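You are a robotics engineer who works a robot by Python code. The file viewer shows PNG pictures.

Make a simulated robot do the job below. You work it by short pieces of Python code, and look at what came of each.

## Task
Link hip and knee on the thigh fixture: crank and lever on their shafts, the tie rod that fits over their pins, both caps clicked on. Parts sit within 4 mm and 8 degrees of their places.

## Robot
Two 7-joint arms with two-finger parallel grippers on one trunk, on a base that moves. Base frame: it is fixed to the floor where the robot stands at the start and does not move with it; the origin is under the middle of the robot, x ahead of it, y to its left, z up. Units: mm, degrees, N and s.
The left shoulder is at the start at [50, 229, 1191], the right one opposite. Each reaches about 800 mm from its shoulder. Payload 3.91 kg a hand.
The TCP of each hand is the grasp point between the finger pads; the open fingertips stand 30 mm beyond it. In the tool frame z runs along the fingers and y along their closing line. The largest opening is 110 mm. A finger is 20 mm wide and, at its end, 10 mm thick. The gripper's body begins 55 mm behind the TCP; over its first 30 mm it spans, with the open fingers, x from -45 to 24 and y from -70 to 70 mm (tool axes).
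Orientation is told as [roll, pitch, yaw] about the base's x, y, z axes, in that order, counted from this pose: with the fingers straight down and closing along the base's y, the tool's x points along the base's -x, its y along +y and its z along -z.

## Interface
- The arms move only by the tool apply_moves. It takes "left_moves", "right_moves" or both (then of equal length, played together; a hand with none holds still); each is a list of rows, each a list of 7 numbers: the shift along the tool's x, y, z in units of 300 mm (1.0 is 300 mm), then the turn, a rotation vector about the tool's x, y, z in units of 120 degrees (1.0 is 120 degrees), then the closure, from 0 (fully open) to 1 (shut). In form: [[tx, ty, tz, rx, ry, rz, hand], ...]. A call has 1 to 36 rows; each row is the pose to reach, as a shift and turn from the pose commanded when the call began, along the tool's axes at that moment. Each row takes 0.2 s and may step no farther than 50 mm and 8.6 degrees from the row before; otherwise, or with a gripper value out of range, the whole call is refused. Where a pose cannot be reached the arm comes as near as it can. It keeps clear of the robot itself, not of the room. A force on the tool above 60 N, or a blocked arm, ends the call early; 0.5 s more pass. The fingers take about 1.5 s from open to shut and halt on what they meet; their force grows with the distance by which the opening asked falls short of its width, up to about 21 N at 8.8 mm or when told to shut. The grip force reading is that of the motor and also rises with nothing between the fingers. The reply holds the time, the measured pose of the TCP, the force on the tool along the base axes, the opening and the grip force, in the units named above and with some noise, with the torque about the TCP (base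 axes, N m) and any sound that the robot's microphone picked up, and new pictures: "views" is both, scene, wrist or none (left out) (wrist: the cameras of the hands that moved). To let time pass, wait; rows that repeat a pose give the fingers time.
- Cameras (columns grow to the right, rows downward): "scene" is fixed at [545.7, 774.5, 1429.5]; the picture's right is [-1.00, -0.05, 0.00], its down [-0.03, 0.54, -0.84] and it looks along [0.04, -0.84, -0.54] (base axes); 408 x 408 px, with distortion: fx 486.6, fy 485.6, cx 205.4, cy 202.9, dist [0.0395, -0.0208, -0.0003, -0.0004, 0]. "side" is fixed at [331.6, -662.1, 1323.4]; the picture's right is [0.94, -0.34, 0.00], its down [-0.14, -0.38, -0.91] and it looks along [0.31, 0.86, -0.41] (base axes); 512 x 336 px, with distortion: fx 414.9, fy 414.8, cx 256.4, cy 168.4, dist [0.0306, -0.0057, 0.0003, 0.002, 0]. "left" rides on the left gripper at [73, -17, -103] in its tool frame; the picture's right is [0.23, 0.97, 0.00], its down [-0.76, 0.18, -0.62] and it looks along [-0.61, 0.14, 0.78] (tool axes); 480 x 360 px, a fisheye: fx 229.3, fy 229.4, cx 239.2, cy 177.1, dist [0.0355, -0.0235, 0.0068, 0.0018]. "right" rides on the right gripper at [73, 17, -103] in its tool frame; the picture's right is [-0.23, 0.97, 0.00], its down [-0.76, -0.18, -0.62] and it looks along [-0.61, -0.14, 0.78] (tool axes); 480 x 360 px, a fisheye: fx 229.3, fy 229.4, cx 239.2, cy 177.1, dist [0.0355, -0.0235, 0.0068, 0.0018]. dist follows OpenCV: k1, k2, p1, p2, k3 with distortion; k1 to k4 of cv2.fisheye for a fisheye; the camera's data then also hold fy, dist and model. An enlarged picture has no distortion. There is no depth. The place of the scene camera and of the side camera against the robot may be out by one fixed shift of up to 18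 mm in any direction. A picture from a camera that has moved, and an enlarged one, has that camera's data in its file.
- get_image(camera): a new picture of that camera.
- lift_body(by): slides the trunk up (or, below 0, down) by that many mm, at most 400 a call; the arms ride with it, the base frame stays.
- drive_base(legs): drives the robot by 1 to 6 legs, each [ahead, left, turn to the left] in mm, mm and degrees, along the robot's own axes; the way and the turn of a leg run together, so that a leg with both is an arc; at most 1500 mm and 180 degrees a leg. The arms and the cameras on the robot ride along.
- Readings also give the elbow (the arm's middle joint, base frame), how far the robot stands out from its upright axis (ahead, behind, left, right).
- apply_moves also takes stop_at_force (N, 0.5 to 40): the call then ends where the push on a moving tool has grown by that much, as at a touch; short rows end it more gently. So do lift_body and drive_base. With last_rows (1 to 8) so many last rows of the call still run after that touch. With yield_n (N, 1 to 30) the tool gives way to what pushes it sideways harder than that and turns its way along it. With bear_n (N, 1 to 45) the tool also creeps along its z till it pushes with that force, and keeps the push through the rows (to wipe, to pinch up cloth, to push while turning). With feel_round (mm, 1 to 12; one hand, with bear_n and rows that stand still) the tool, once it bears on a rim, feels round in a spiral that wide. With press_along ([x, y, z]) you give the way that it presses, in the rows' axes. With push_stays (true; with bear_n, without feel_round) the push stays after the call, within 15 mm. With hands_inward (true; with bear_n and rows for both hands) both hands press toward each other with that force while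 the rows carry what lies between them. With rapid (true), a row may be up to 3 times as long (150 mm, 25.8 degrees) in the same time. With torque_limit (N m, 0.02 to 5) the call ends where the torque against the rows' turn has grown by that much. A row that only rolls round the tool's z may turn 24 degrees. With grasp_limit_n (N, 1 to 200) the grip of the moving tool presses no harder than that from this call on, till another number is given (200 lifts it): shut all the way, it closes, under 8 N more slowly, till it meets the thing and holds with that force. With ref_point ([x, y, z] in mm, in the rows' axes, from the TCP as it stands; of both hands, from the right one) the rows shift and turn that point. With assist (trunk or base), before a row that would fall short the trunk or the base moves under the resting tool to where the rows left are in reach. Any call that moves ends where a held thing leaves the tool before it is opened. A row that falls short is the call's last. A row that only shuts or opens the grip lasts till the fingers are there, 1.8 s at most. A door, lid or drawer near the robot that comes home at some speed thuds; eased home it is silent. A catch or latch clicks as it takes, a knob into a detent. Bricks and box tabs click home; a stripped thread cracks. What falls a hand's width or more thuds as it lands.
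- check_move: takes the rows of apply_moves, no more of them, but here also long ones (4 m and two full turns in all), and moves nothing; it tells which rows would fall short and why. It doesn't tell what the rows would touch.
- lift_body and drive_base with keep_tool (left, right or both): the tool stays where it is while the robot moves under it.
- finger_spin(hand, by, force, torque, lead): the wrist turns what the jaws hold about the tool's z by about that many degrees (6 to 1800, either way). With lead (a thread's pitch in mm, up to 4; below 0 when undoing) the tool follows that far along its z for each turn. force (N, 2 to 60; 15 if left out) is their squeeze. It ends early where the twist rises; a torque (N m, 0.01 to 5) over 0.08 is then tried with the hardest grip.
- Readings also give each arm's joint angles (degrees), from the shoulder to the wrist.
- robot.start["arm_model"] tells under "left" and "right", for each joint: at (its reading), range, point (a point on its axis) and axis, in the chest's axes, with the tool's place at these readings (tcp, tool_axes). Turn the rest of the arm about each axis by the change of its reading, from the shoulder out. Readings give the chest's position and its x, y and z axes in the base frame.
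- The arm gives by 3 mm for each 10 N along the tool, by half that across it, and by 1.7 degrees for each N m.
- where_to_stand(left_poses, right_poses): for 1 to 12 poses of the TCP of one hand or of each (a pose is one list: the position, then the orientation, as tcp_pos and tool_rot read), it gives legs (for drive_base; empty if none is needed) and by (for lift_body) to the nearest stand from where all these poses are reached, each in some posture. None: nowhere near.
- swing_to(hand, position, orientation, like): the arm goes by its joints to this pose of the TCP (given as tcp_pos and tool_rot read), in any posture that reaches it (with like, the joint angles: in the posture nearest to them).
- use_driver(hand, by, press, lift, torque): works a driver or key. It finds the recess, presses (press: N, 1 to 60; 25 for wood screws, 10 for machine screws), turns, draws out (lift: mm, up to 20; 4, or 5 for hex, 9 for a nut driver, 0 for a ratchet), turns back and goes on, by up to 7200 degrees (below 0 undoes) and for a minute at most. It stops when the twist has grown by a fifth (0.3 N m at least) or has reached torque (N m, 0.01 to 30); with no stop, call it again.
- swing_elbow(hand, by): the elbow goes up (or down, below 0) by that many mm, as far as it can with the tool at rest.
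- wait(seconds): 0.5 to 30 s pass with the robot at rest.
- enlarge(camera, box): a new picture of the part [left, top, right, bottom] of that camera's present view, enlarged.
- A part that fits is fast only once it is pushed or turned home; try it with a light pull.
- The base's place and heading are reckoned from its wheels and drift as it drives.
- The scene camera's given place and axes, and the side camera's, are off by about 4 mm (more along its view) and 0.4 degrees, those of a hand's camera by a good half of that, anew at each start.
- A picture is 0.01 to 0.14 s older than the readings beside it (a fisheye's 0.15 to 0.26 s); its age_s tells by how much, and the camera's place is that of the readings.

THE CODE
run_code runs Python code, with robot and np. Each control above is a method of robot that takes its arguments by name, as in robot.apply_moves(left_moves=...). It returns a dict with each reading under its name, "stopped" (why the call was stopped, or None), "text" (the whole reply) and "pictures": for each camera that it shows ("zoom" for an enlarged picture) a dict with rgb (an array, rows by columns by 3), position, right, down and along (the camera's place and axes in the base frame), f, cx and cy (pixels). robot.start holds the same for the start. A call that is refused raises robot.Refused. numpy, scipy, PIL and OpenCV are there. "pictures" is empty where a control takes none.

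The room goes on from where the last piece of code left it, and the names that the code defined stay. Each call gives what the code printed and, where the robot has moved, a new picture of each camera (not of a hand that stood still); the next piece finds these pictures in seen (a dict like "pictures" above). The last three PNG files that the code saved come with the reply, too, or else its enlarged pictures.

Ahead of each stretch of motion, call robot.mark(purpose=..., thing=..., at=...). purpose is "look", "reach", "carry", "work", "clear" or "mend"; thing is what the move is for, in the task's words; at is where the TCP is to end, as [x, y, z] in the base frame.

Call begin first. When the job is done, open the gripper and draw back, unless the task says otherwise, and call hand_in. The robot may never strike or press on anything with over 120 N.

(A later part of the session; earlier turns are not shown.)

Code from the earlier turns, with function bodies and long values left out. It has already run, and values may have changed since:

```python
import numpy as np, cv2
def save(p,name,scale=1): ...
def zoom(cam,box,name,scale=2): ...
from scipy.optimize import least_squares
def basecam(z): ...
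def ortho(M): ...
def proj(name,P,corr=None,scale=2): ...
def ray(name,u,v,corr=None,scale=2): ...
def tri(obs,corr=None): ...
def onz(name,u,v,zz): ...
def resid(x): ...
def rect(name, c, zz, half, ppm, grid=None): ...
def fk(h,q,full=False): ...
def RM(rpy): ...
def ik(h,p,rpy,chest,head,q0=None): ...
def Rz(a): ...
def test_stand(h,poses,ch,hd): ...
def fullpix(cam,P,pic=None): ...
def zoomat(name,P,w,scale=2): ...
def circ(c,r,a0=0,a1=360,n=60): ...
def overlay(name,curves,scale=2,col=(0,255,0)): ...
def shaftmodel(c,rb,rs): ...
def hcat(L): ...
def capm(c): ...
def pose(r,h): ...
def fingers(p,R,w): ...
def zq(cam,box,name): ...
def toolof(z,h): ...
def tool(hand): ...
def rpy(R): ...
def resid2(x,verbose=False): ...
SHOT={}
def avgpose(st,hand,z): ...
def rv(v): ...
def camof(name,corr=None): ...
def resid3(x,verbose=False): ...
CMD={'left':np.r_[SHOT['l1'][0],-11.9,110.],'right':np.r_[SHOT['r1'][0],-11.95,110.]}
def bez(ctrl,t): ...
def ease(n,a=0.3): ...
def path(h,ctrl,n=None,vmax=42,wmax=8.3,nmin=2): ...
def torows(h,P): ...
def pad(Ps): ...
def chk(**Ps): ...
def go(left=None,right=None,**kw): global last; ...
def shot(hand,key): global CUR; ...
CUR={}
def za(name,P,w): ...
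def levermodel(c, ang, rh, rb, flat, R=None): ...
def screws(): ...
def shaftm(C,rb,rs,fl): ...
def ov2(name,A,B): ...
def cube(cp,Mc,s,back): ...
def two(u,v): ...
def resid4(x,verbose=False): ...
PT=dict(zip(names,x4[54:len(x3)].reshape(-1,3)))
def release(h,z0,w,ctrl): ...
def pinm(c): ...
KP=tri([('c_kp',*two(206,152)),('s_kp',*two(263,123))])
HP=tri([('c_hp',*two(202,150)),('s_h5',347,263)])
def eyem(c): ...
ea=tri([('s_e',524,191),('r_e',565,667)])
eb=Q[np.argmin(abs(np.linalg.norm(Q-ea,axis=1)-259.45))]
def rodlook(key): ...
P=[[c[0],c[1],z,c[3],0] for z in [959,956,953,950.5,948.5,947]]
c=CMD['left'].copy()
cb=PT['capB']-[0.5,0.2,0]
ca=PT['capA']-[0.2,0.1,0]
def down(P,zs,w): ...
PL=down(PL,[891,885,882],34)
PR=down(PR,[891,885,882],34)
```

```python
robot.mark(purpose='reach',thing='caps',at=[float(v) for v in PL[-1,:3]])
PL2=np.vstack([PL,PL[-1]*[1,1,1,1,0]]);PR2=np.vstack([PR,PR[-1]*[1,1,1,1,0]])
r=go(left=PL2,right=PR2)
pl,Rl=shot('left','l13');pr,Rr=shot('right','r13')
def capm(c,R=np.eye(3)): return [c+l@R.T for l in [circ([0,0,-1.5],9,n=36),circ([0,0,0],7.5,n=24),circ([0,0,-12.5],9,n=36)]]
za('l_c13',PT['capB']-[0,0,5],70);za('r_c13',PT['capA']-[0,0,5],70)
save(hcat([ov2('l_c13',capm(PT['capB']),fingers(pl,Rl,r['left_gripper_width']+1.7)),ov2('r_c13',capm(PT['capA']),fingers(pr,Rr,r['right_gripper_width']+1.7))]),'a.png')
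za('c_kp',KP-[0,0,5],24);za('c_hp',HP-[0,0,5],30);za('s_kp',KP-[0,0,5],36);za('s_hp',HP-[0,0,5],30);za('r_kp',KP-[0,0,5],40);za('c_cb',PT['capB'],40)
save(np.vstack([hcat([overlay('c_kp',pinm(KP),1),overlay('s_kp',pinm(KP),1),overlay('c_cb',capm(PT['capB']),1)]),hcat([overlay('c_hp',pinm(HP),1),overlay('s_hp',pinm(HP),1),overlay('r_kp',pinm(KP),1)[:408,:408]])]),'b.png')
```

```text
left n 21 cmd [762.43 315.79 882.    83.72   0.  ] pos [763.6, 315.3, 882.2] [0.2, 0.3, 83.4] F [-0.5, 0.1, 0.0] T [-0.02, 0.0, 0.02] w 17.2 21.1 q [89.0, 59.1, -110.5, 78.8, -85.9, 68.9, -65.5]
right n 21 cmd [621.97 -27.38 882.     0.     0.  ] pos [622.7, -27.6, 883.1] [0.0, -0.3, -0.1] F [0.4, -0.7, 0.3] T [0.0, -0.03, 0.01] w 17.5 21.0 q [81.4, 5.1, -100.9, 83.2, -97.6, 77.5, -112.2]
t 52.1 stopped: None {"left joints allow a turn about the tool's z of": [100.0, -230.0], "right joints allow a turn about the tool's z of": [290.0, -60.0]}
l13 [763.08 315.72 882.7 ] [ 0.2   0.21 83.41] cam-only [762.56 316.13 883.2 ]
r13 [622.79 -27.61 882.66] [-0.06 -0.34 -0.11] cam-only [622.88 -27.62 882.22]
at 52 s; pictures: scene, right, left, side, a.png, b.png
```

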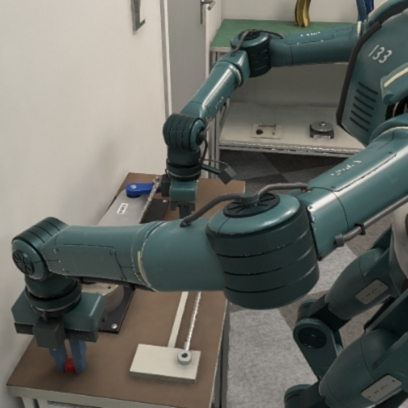

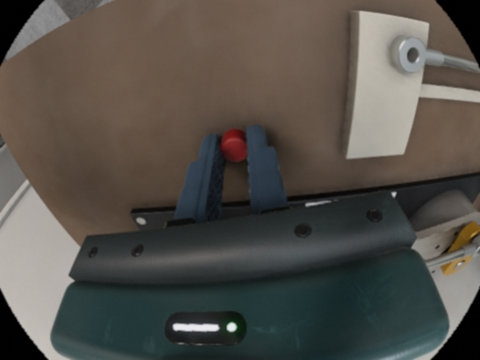

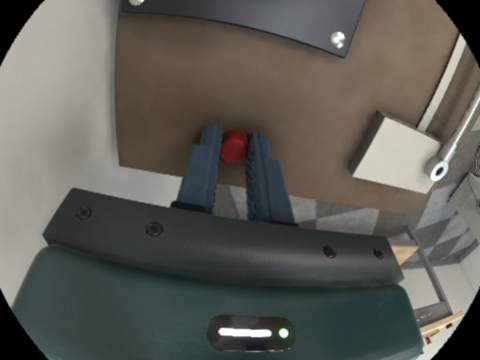

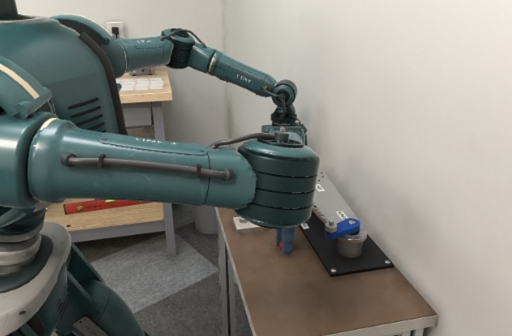

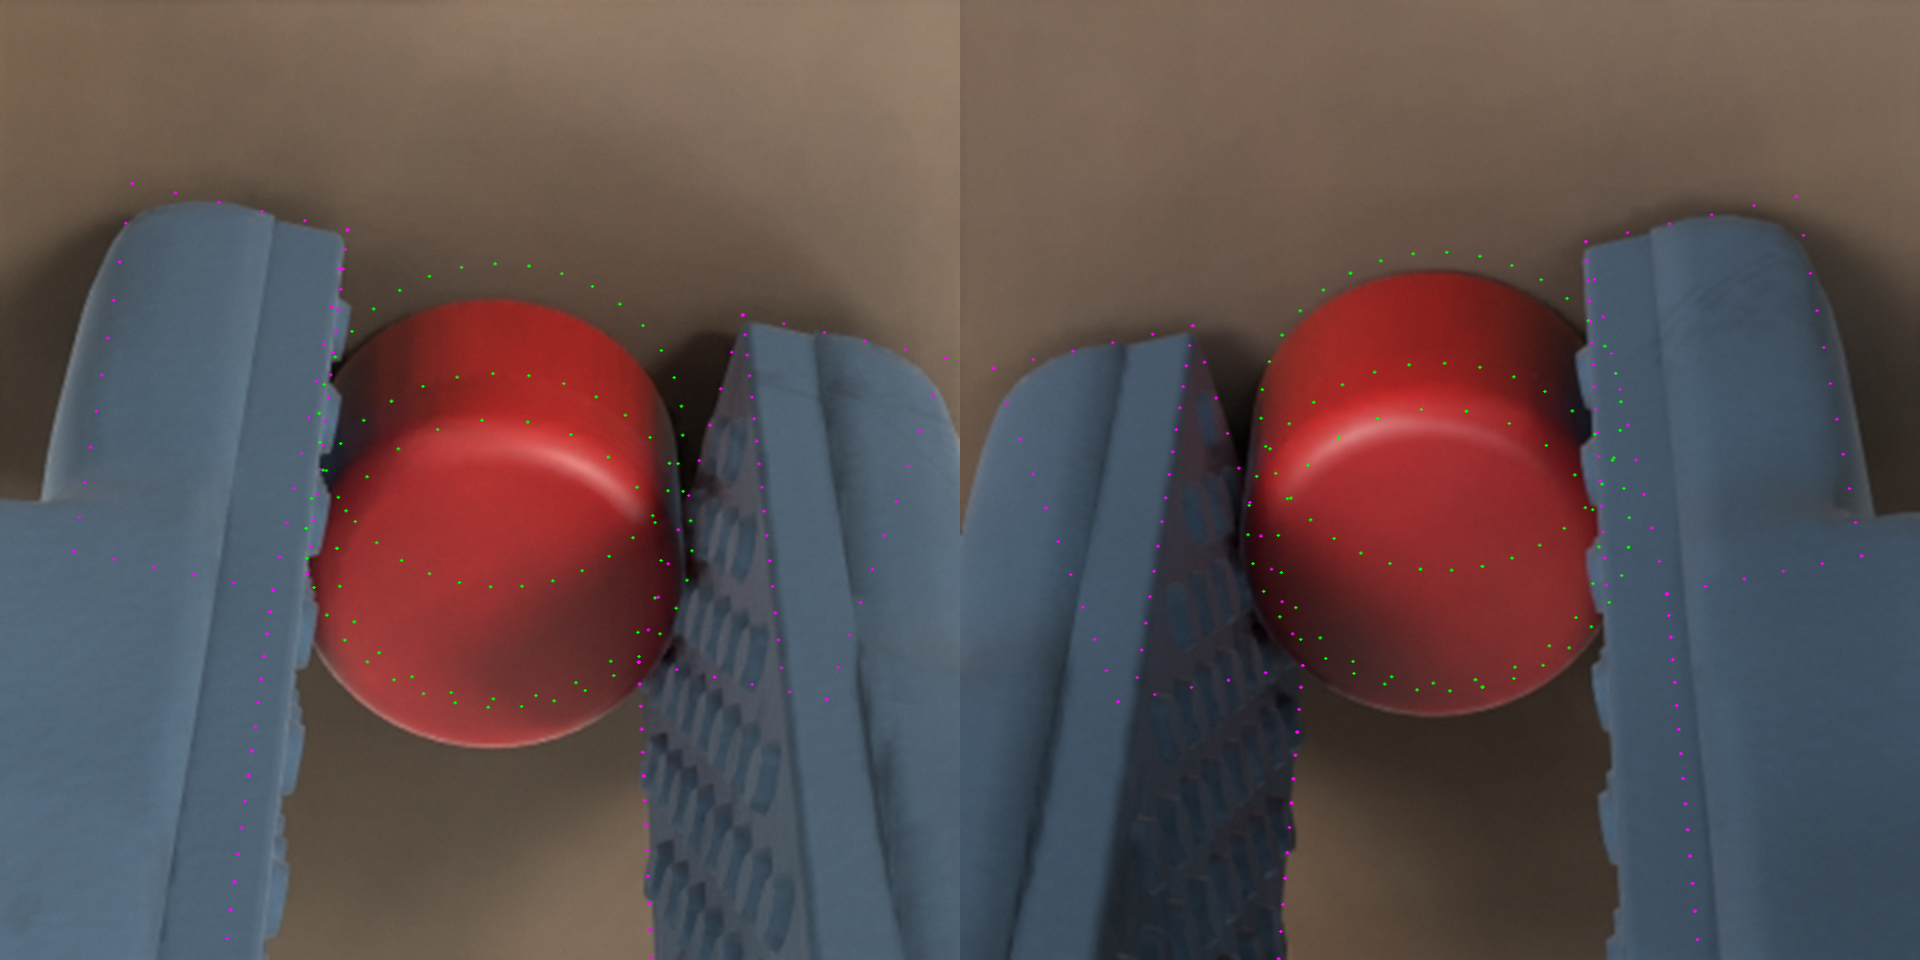

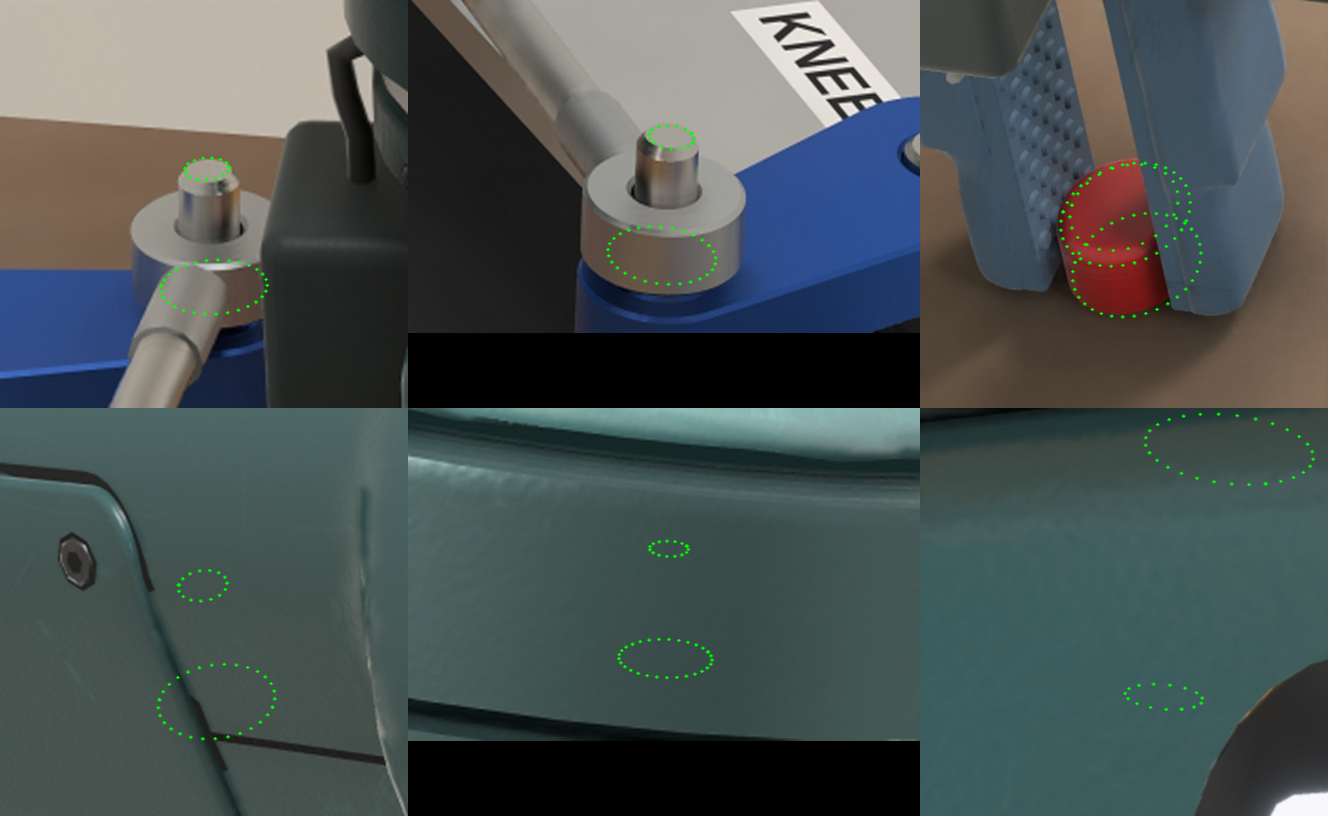

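```python
def fitcap(name,key,zt,top,bot,umid):
    p,R=SHOT[key]
    def f(v):
        uv=proj(name,np.vstack(capm(p+R@[v[0],v[1],zt]))); return [(uv[:,1].min()+uv[:,1].max()-top-bot)/2,(uv[:,0].min()+uv[:,0].max())/2-umid]
    return np.r_[least_squares(f,[0.1,0.1],diff_step=1e-3).x,zt]
inL=fitcap('l_c13','l13',20.4,300,746,494);inRc=fitcap('r_c13','r13',20.4,271,715,473);print(inL,inRc)
HP=onz('c_e',1437-1024,373,940.3) if False else np.array([713.05,165.4,940.3]); KP=np.array([685.05,-93.5,939.4])
cl=CMD['left'].copy();cr=CMD['right'].copy()
tl=HP-RM([0,0,cl[3]])@inL*[1,1,0]-[0.5,0.1,0]; tr=KP-RM([0,0,0])@inRc*[1,1,0]-[0.3,0,0]
PL=path('left',[[cl[0],cl[1],1020,cl[3],0],[tl[0],tl[1]+20,1015,cl[3],0],[tl[0],tl[1],1000,cl[3],0],[tl[0],tl[1],978,cl[3],0]],n=14)
PR=path('right',[[cr[0],cr[1],1020,0,0],[tr[0]-10,tr[1]+10,1015,0,0],[tr[0],tr[1],1000,0,0],[tr[0],tr[1],977,0,0]],n=14)
print(np.c_[PL,PR].round(0)); print(chk(left=PL,right=PR))
robot.mark(purpose='carry',thing='caps',at=[float(v) for v in PL[-1,:3]])
r=go(left=PL,right=PR)
def pine(c): return [circ(c,2.9,n=16),circ(c-[0,0,8.6],10.5,n=40),circ(c-[0,0,17.5],10.5,n=40)]
def caplook(key):
    pl,Rl=shot('left','l'+key);pr,Rr=shot('right','r'+key)
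    CL=pl+Rl@inL;CR=pr+Rr@inRc;print('capL',CL-HP,'capR',CR-KP)
    za('l_c',HP+[0,0,3],80);za('r_c',KP+[0,0,3],80)
    save(hcat([ov2('l_c',pine(HP),capm(CL)),ov2('r_c',pine(KP),capm(CR))]),'a.png')
    za('c_hp',HP,36);za('s_hp',HP,36);za('c_kp',KP,30);za('s_kp',KP,44)
    save(hcat([ov2(n,pine(HP),capm(CL)) for n in ['c_hp','s_hp']]),'b.png')
    save(hcat([ov2(n,pine(KP),capm(CR)) for n in ['c_kp','s_kp']]),'c.png')
caplook('14')
```

```text
[-2.26  0.32 20.4 ] [-0.27 -0.15 20.4 ]
[[ 762.  316.  886.   84.    0.  622.  -27.  885.    0.    0.]
 [ 762.  315.  898.   84.    0.  622.  -28.  894.    0.    0.]
 [ 761.  312.  916.   84.    0.  623.  -28.  908.    0.    0.]
 [ 759.  306.  936.   84.    0.  624.  -30.  925.    0.    0.]
 [ 755.  296.  955.   84.    0.  627.  -33.  942.    0.    0.]
 [ 750.  282.  972.   84.    0.  631.  -37.  959.    0.    0.]
 [ 744.  265.  985.   84.    0.  636.  -43.  974.    0.    0.]
 [ 738.  246.  995.   84.    0.  644.  -51.  988.    0.    0.]
 [ 731.  226. 1001.   84.    0.  654.  -61.  998.    0.    0.]
 [ 724.  204. 1003.   84.    0.  665.  -73. 1003.    0.    0.]
 [ 718.  184. 1000.   84.    0.  676.  -85.  999.    0.    0.]
 [ 714.  169.  992.   84.    0.  683.  -92.  989.    0.    0.]
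 [ 713.  163.  982.   84.    0.  684.  -93.  980.    0.    0.]
 [ 713.  163.  978.   84.    0.  684.  -93.  977.    0.    0.]]
every row is in reach
left n 14 cmd [712.62 163.02 978.    83.72   0.  ] pos [713.7, 163.5, 978.4] [0.2, 0.3, 83.4] F [0.1, -0.1, -0.3] T [0.0, 0.01, 0.03] w 17.2 21.1 q [99.3, 50.1, -106.9, 98.2, -85.1, 79.5, -37.8]
right n 14 cmd [684.48 -93.35 977.     0.     0.  ] pos [684.7, -95.8, 977.1] [0.1, -0.2, -0.1] F [0.6, 0.4, 0.0] T [0.02, -0.01, 0.02] w 17.5 21.7 q [90.4, 10.8, -95.1, 75.6, -88.5, 85.1, -127.2]
t 55.4 stopped: None {"left joints allow a turn about the tool's z of": [130.0, -210.0], "right joints allow a turn about the tool's z of": [300.0, -40.0]}
l14 [713.   163.79 978.81] [ 0.21  0.17 83.43] cam-only [712.3  164.08 979.21]
r14 [685.5  -94.85 977.41] [ 0.05 -0.23 -0.04] cam-only [686.3  -93.9  977.72]
capL [-0.19  0.62 18.1 ] capR [ 0.8  -1.48 17.61]
at 55 s; pictures: scene, right, left, side, a.png, b.png, c.png
```

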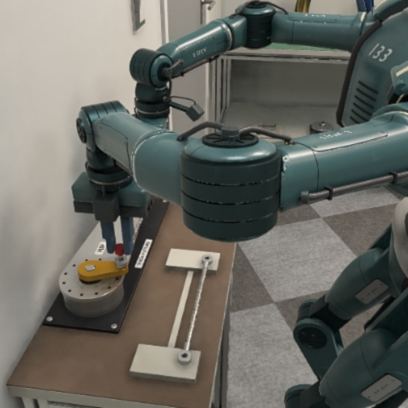

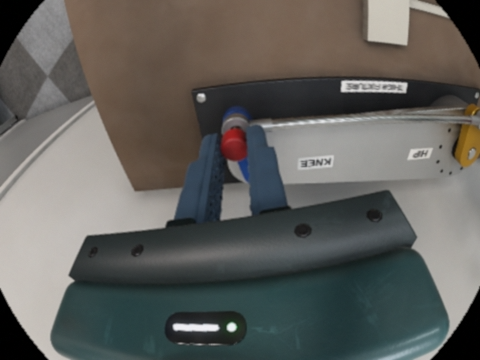

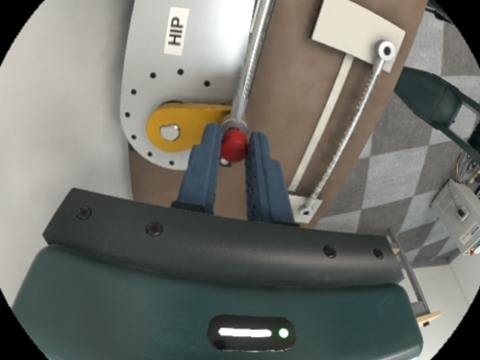

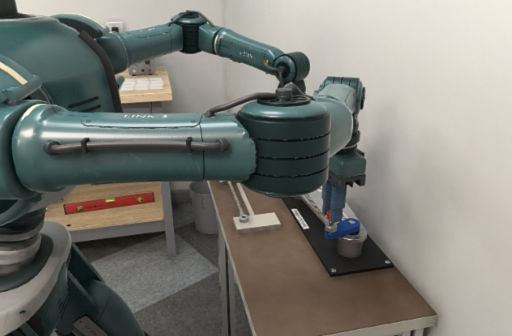

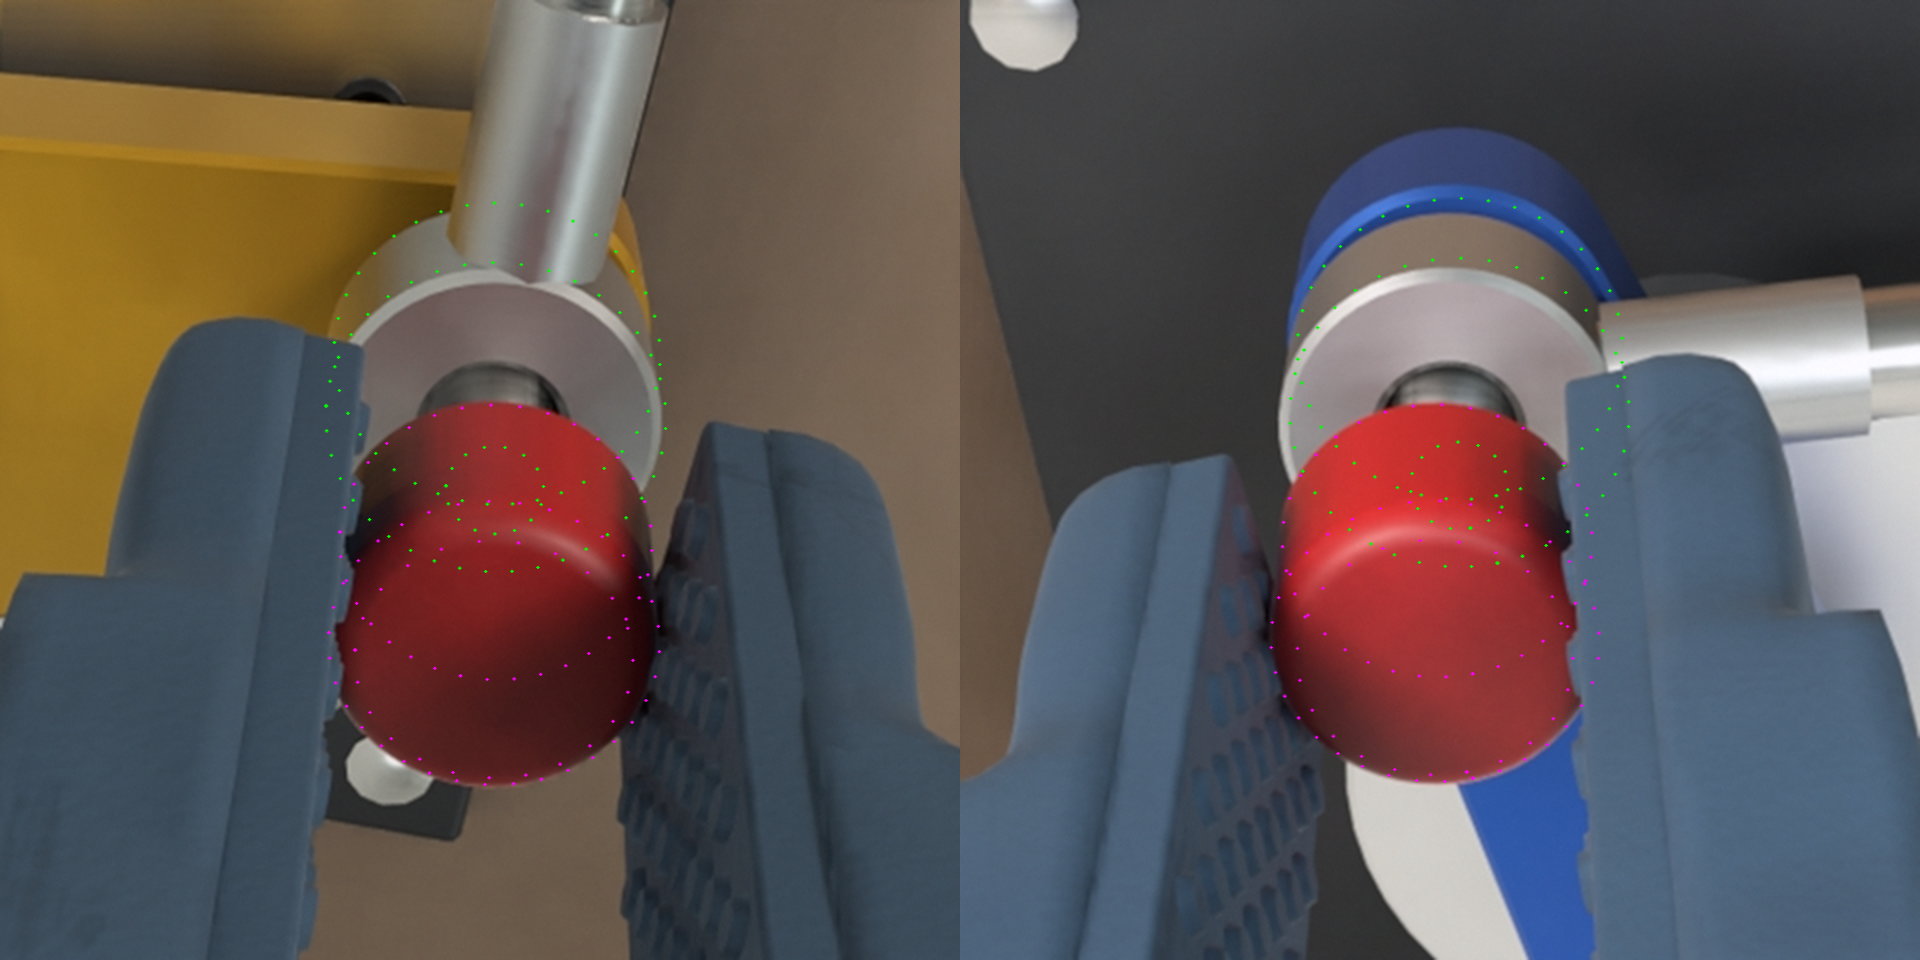

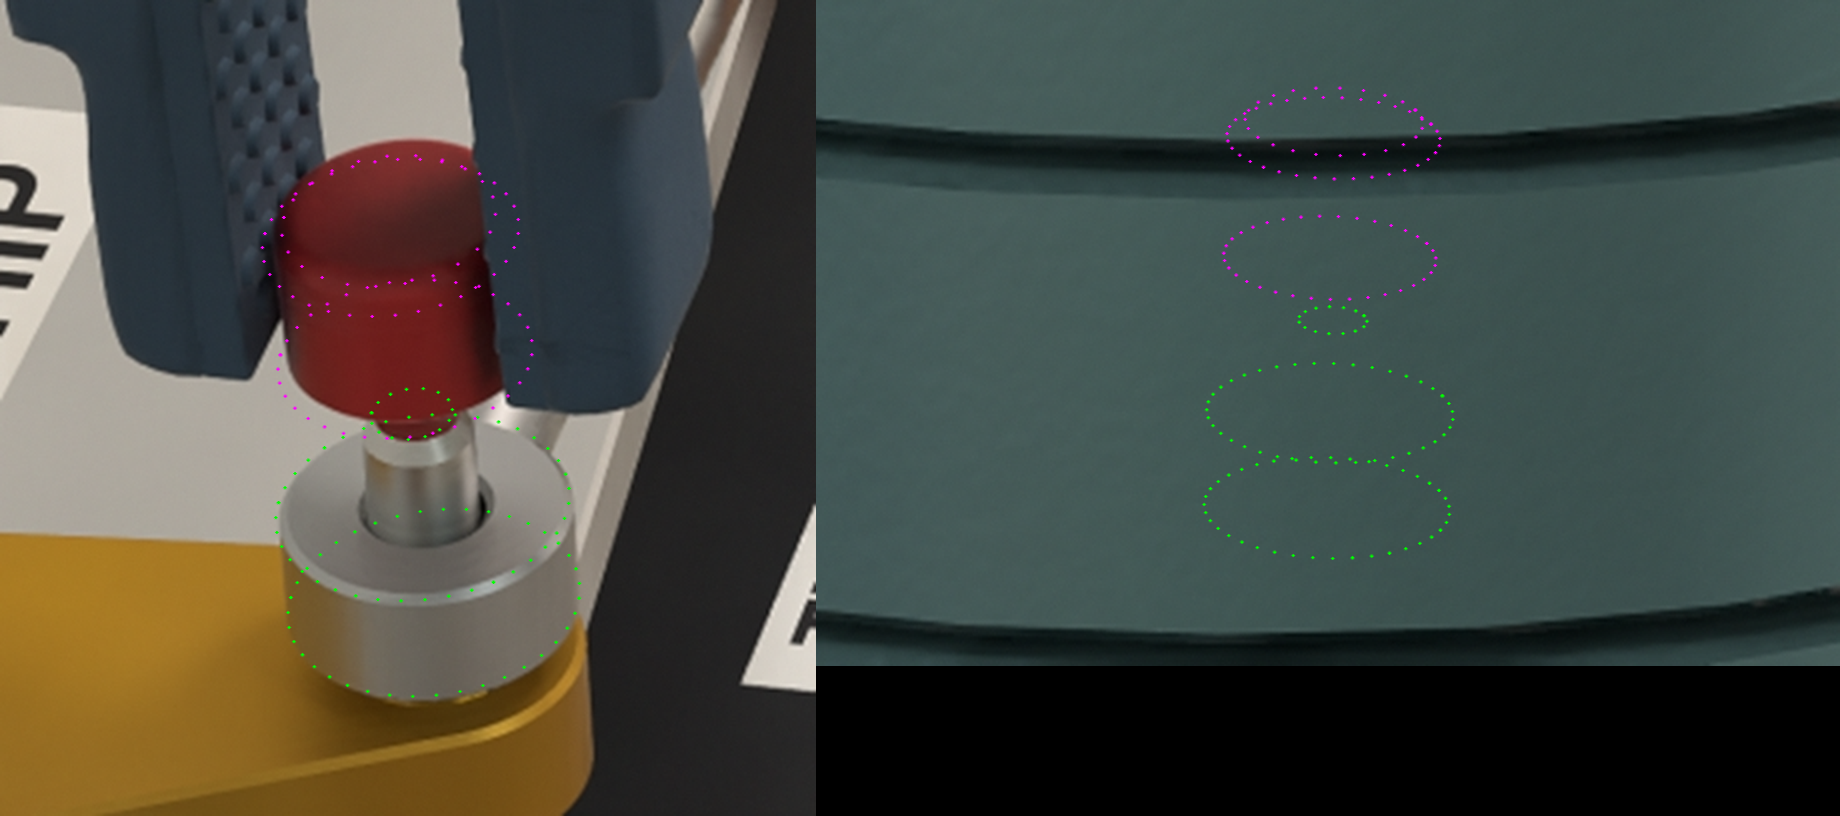

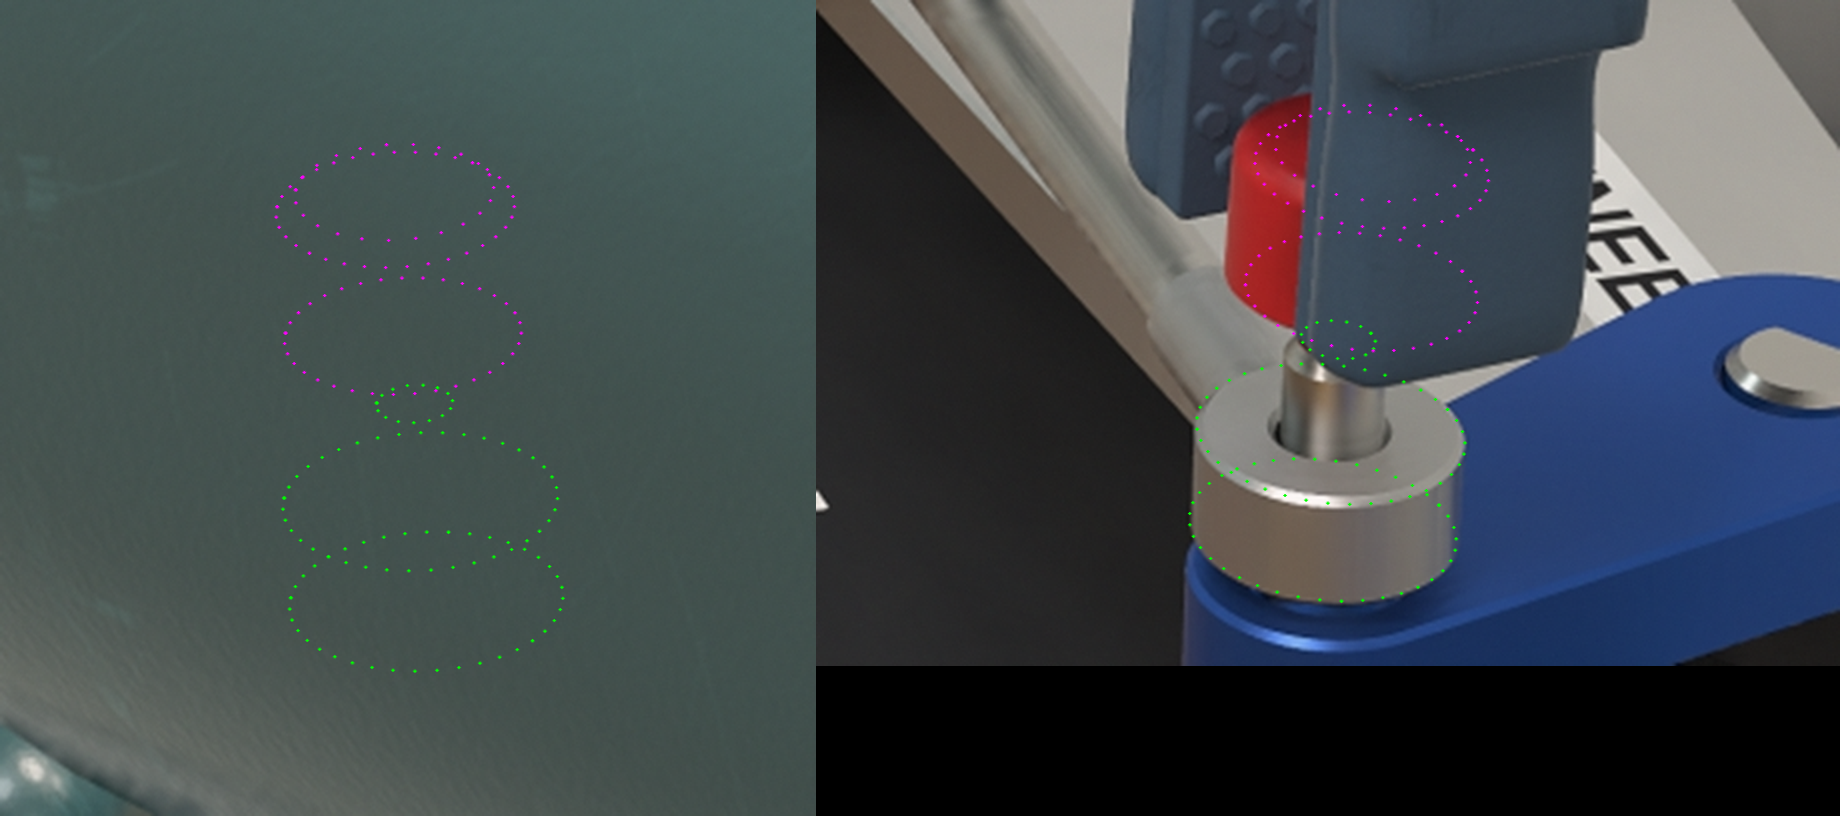

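```python
def capoff(h,hn,fn,PIN,inC,deye,dcap,dfix):
    key=CUR[h];p,R=SHOT[key];C=p+R@inC;E=PIN-[0,0,8.6]
    uvc=proj(hn,C)[0]+dcap; sh=E-onz(hn,*(proj(hn,E)[0]+deye),E[2])
    SHOT[key]=(p+sh,R); Q=tri([(hn,*uvc),(fn,*(proj(fn,C)[0]+dfix))]); e=proj(hn,Q)[0]-uvc; SHOT[key]=(p,R)
    print(sh,Q-PIN,e); return Q-PIN
oL=capoff('l','l_c','c_hp',HP,inL,[0,6],[0,2],[10,-17]);oR=capoff('r','r_c','s_kp',KP,inRc,[-10,12],[0,1],[-20,-14])
```

```text
[ 0.04 -0.41  0.  ] [-0.46 -0.26 18.93] [ 6.49 -0.76]
[-0.66  0.8   0.  ] [-0.47 -0.53 18.63] [-0.04 -0.9 ]
at 55 s; pictures: none, as the robot has not moved
```

```python
c=CMD['left'].copy(); c[0]+=0.4;c[1]+=0.25
P=[[c[0],c[1],z,c[3],0] for z in [975,972.5,970.5,968.5,966.5,964.5,962.5,960.5,958.5]]
robot.mark(purpose='work',thing='cap',at=[c[0],c[1],964])
r=go(left=P,stop_at_force=14)
print([l for l in r['text'].split('\n') if 'ound' in l or 'lick' in l])
caplook('15')
```

```text
left n 9 cmd [713.02 163.27 958.5   83.72   0.  ] pos [713.3, 163.9, 963.3] [0.1, 0.2, 83.4] F [-3.9, 2.1, 10.5] T [0.03, 0.06, 0.02] w 17.2 21.2 q [97.7, 49.8, -107.3, 97.7, -86.4, 78.0, -37.8]
t 57.4 stopped: None {"left joints allow a turn about the tool's z of": [130.0, -210.0], 'heard': 'snap'}
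[]
l15 [713.86 163.88 963.76] [ 0.06  0.14 83.47] cam-only [714.42 163.87 964.21]
r15 [684.12 -93.46 978.15] [ 0.02 -0.34 -0.01] cam-only [684.15 -93.63 978.2 ]
capL [0.72 0.72 3.05] capR [-0.54 -0.1  18.35]
at 57 s; pictures: scene, left, side, a.png, b.png, c.png
```

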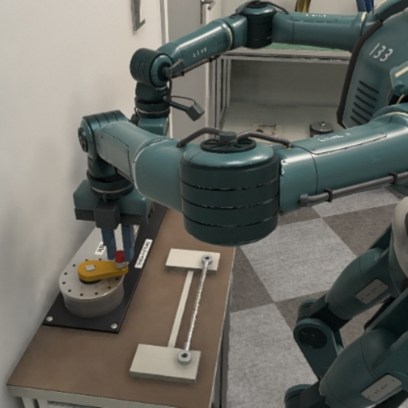

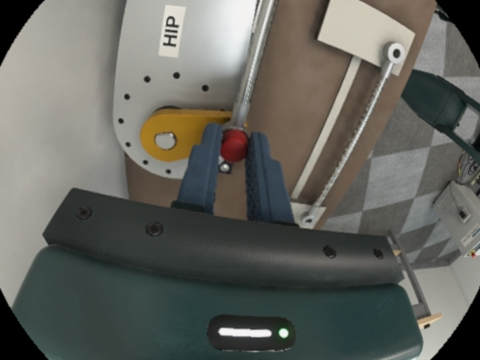

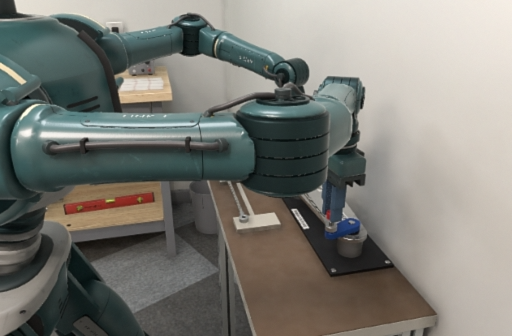

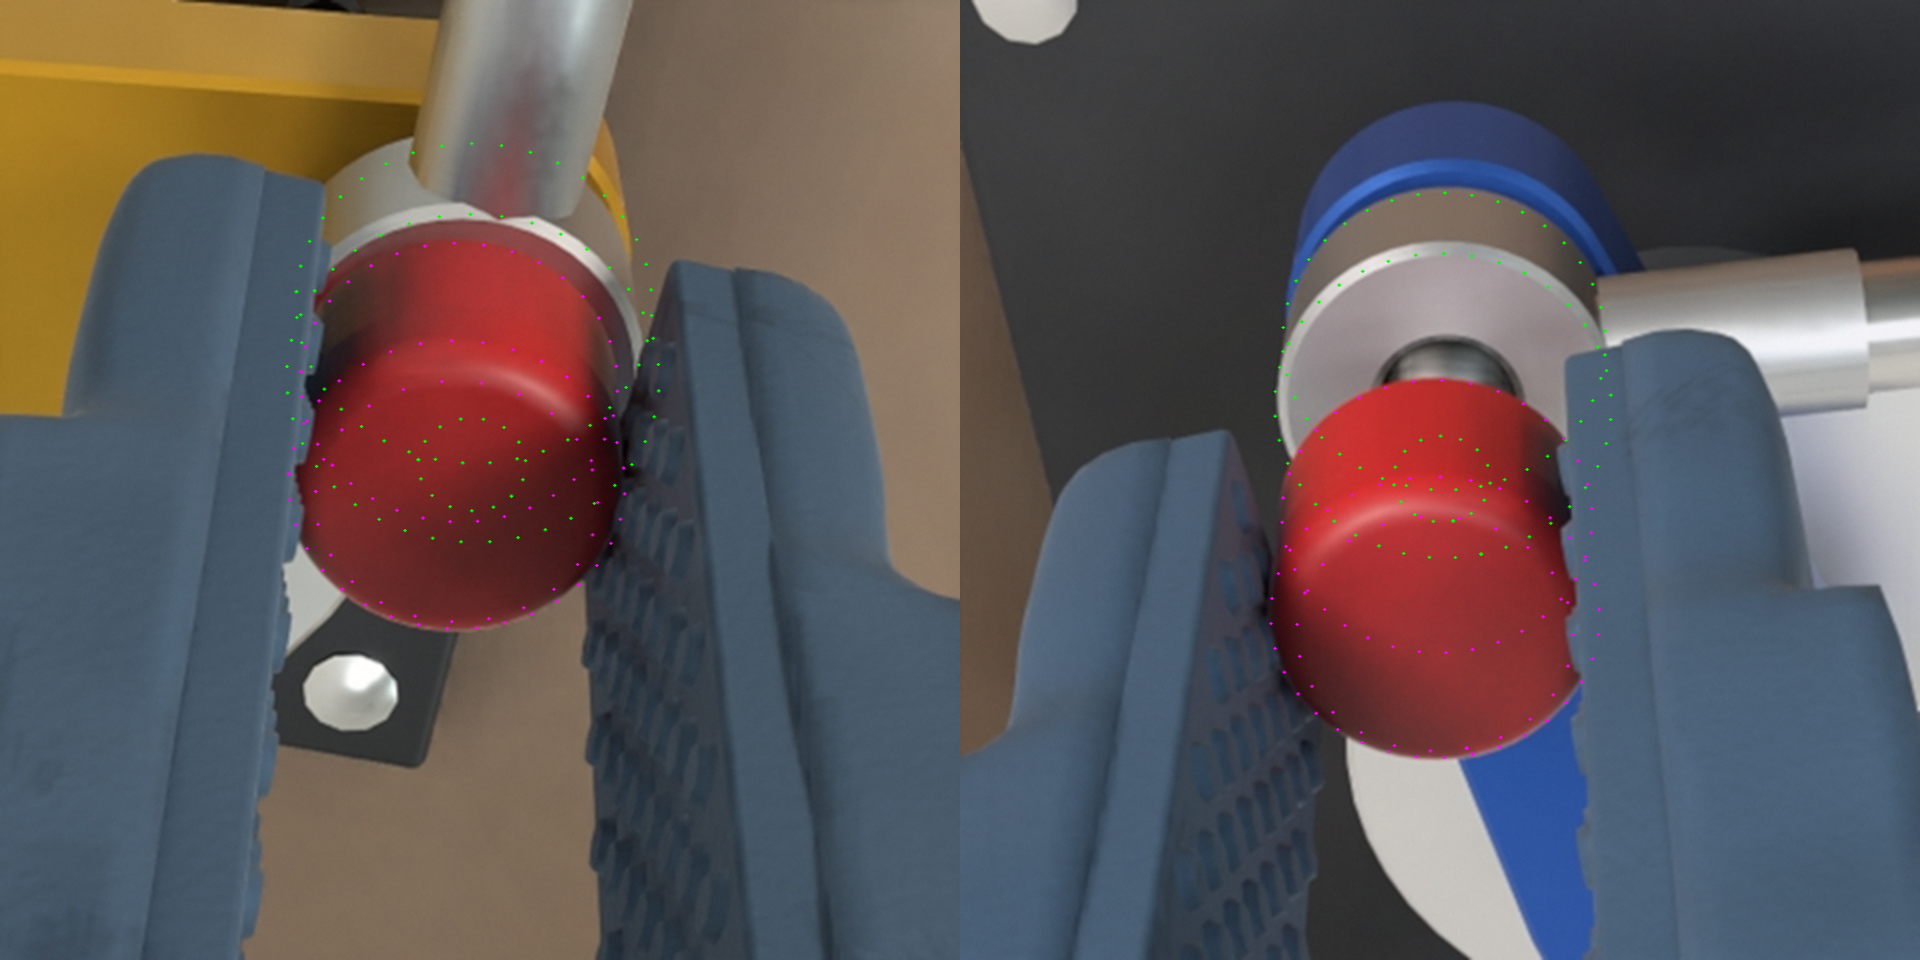

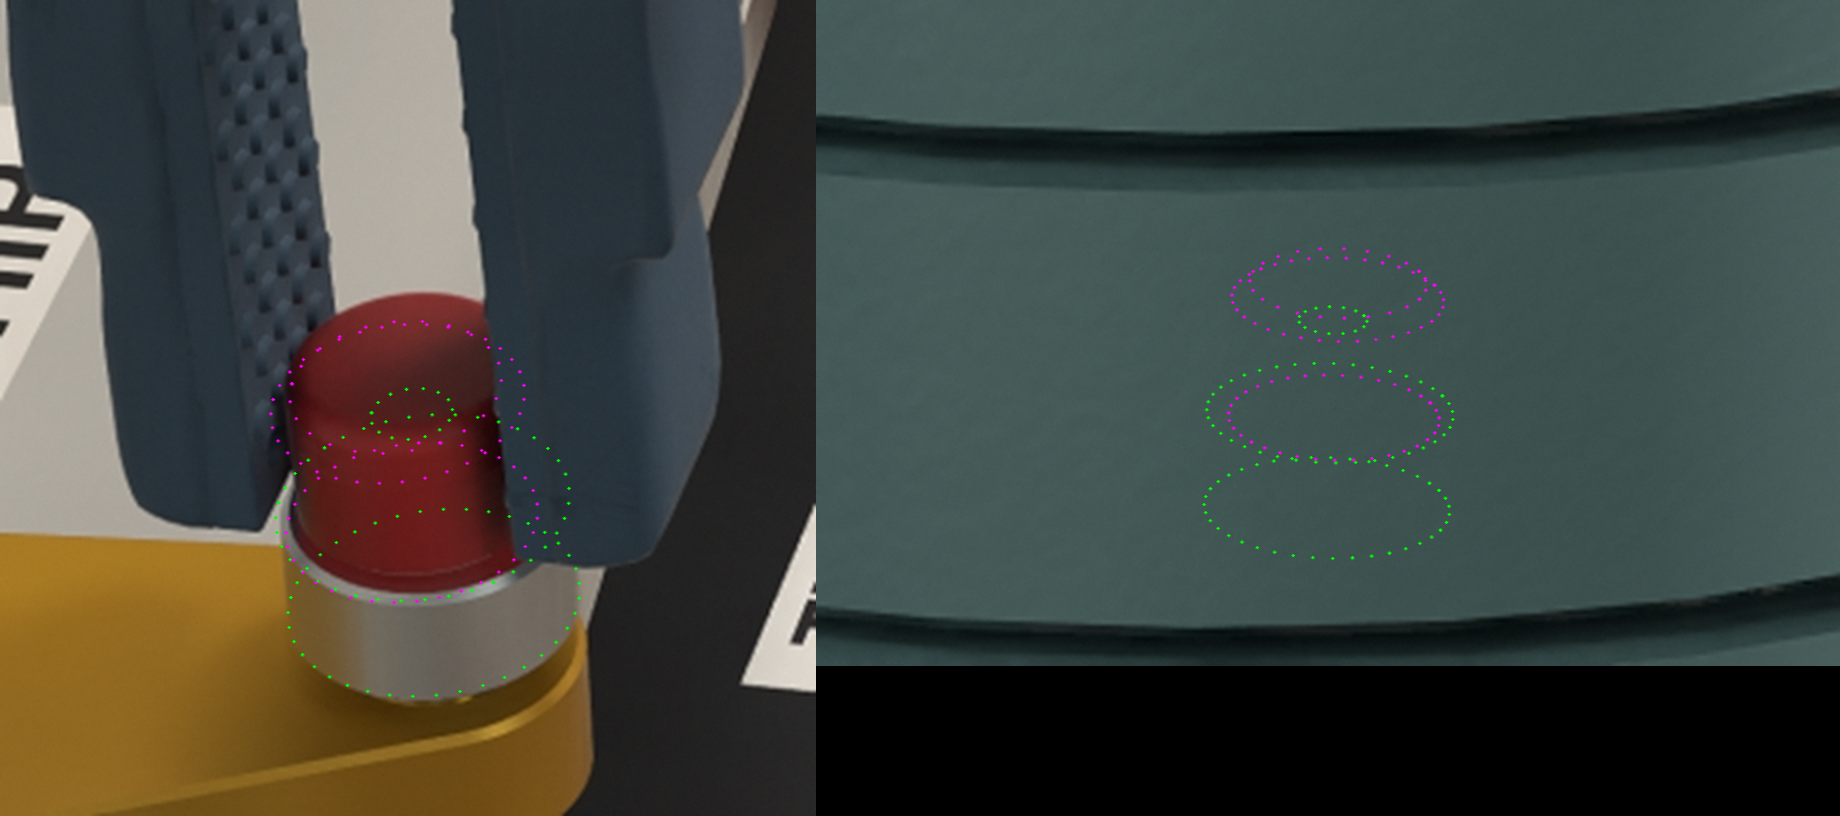

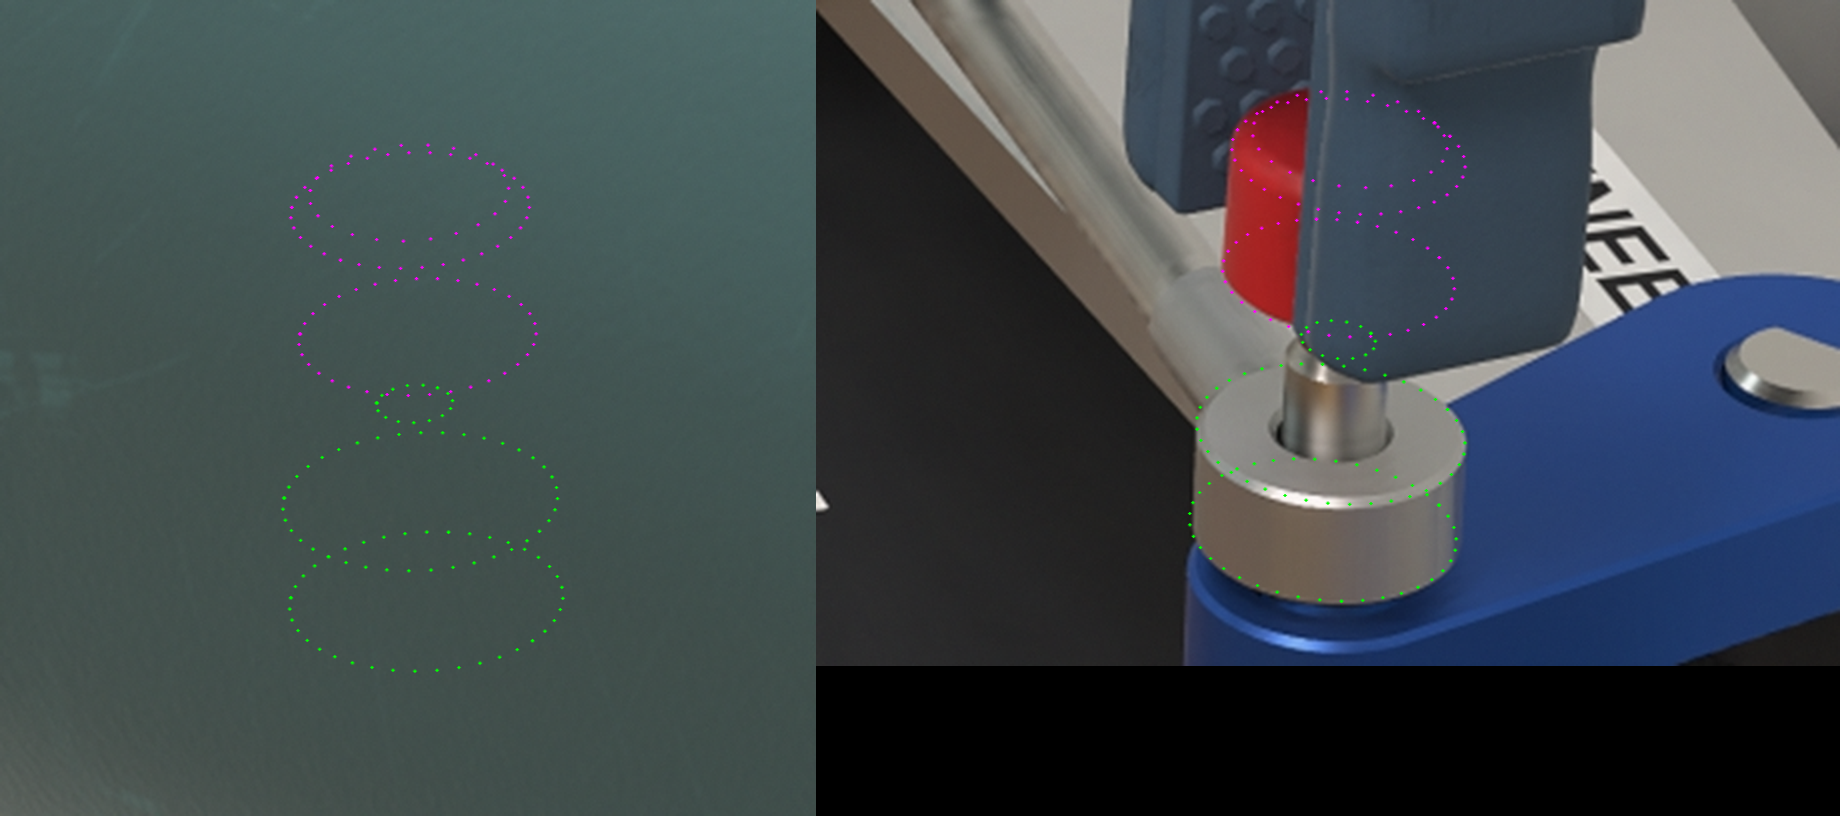

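```python
c=CMD['left'].copy(); c[0]-=0.3
robot.mark(purpose='work',thing='cap',at=[c[0],c[1],966.5])
r=go(left=[[c[0],c[1],z,c[3],0] for z in [961.5,964.5,966.5]])
pl,Rl=shot('left','l16')
old=overlay('c_hp',pine(HP)); za('c_hp',HP,36); save(hcat([old,overlay('c_hp',pine(HP))]),'a.png')
```

```text
left n 3 cmd [712.72 163.27 966.5   83.72   0.  ] pos [712.8, 163.2, 964.7] [-0.1, 0.0, 83.5] F [0.8, 0.3, -2.1] T [-0.05, -0.03, -0.01] w 17.2 21.0 q [97.9, 49.9, -107.2, 98.0, -86.5, 78.2, -37.5]
t 58.2 stopped: None {"left joints allow a turn about the tool's z of": [130.0, -210.0]}
l16 [713.54 163.68 965.44] [-0.11 -0.05 83.5 ] cam-only [714.27 164.15 966.19]
at 58 s; pictures: scene, side, a.png
```

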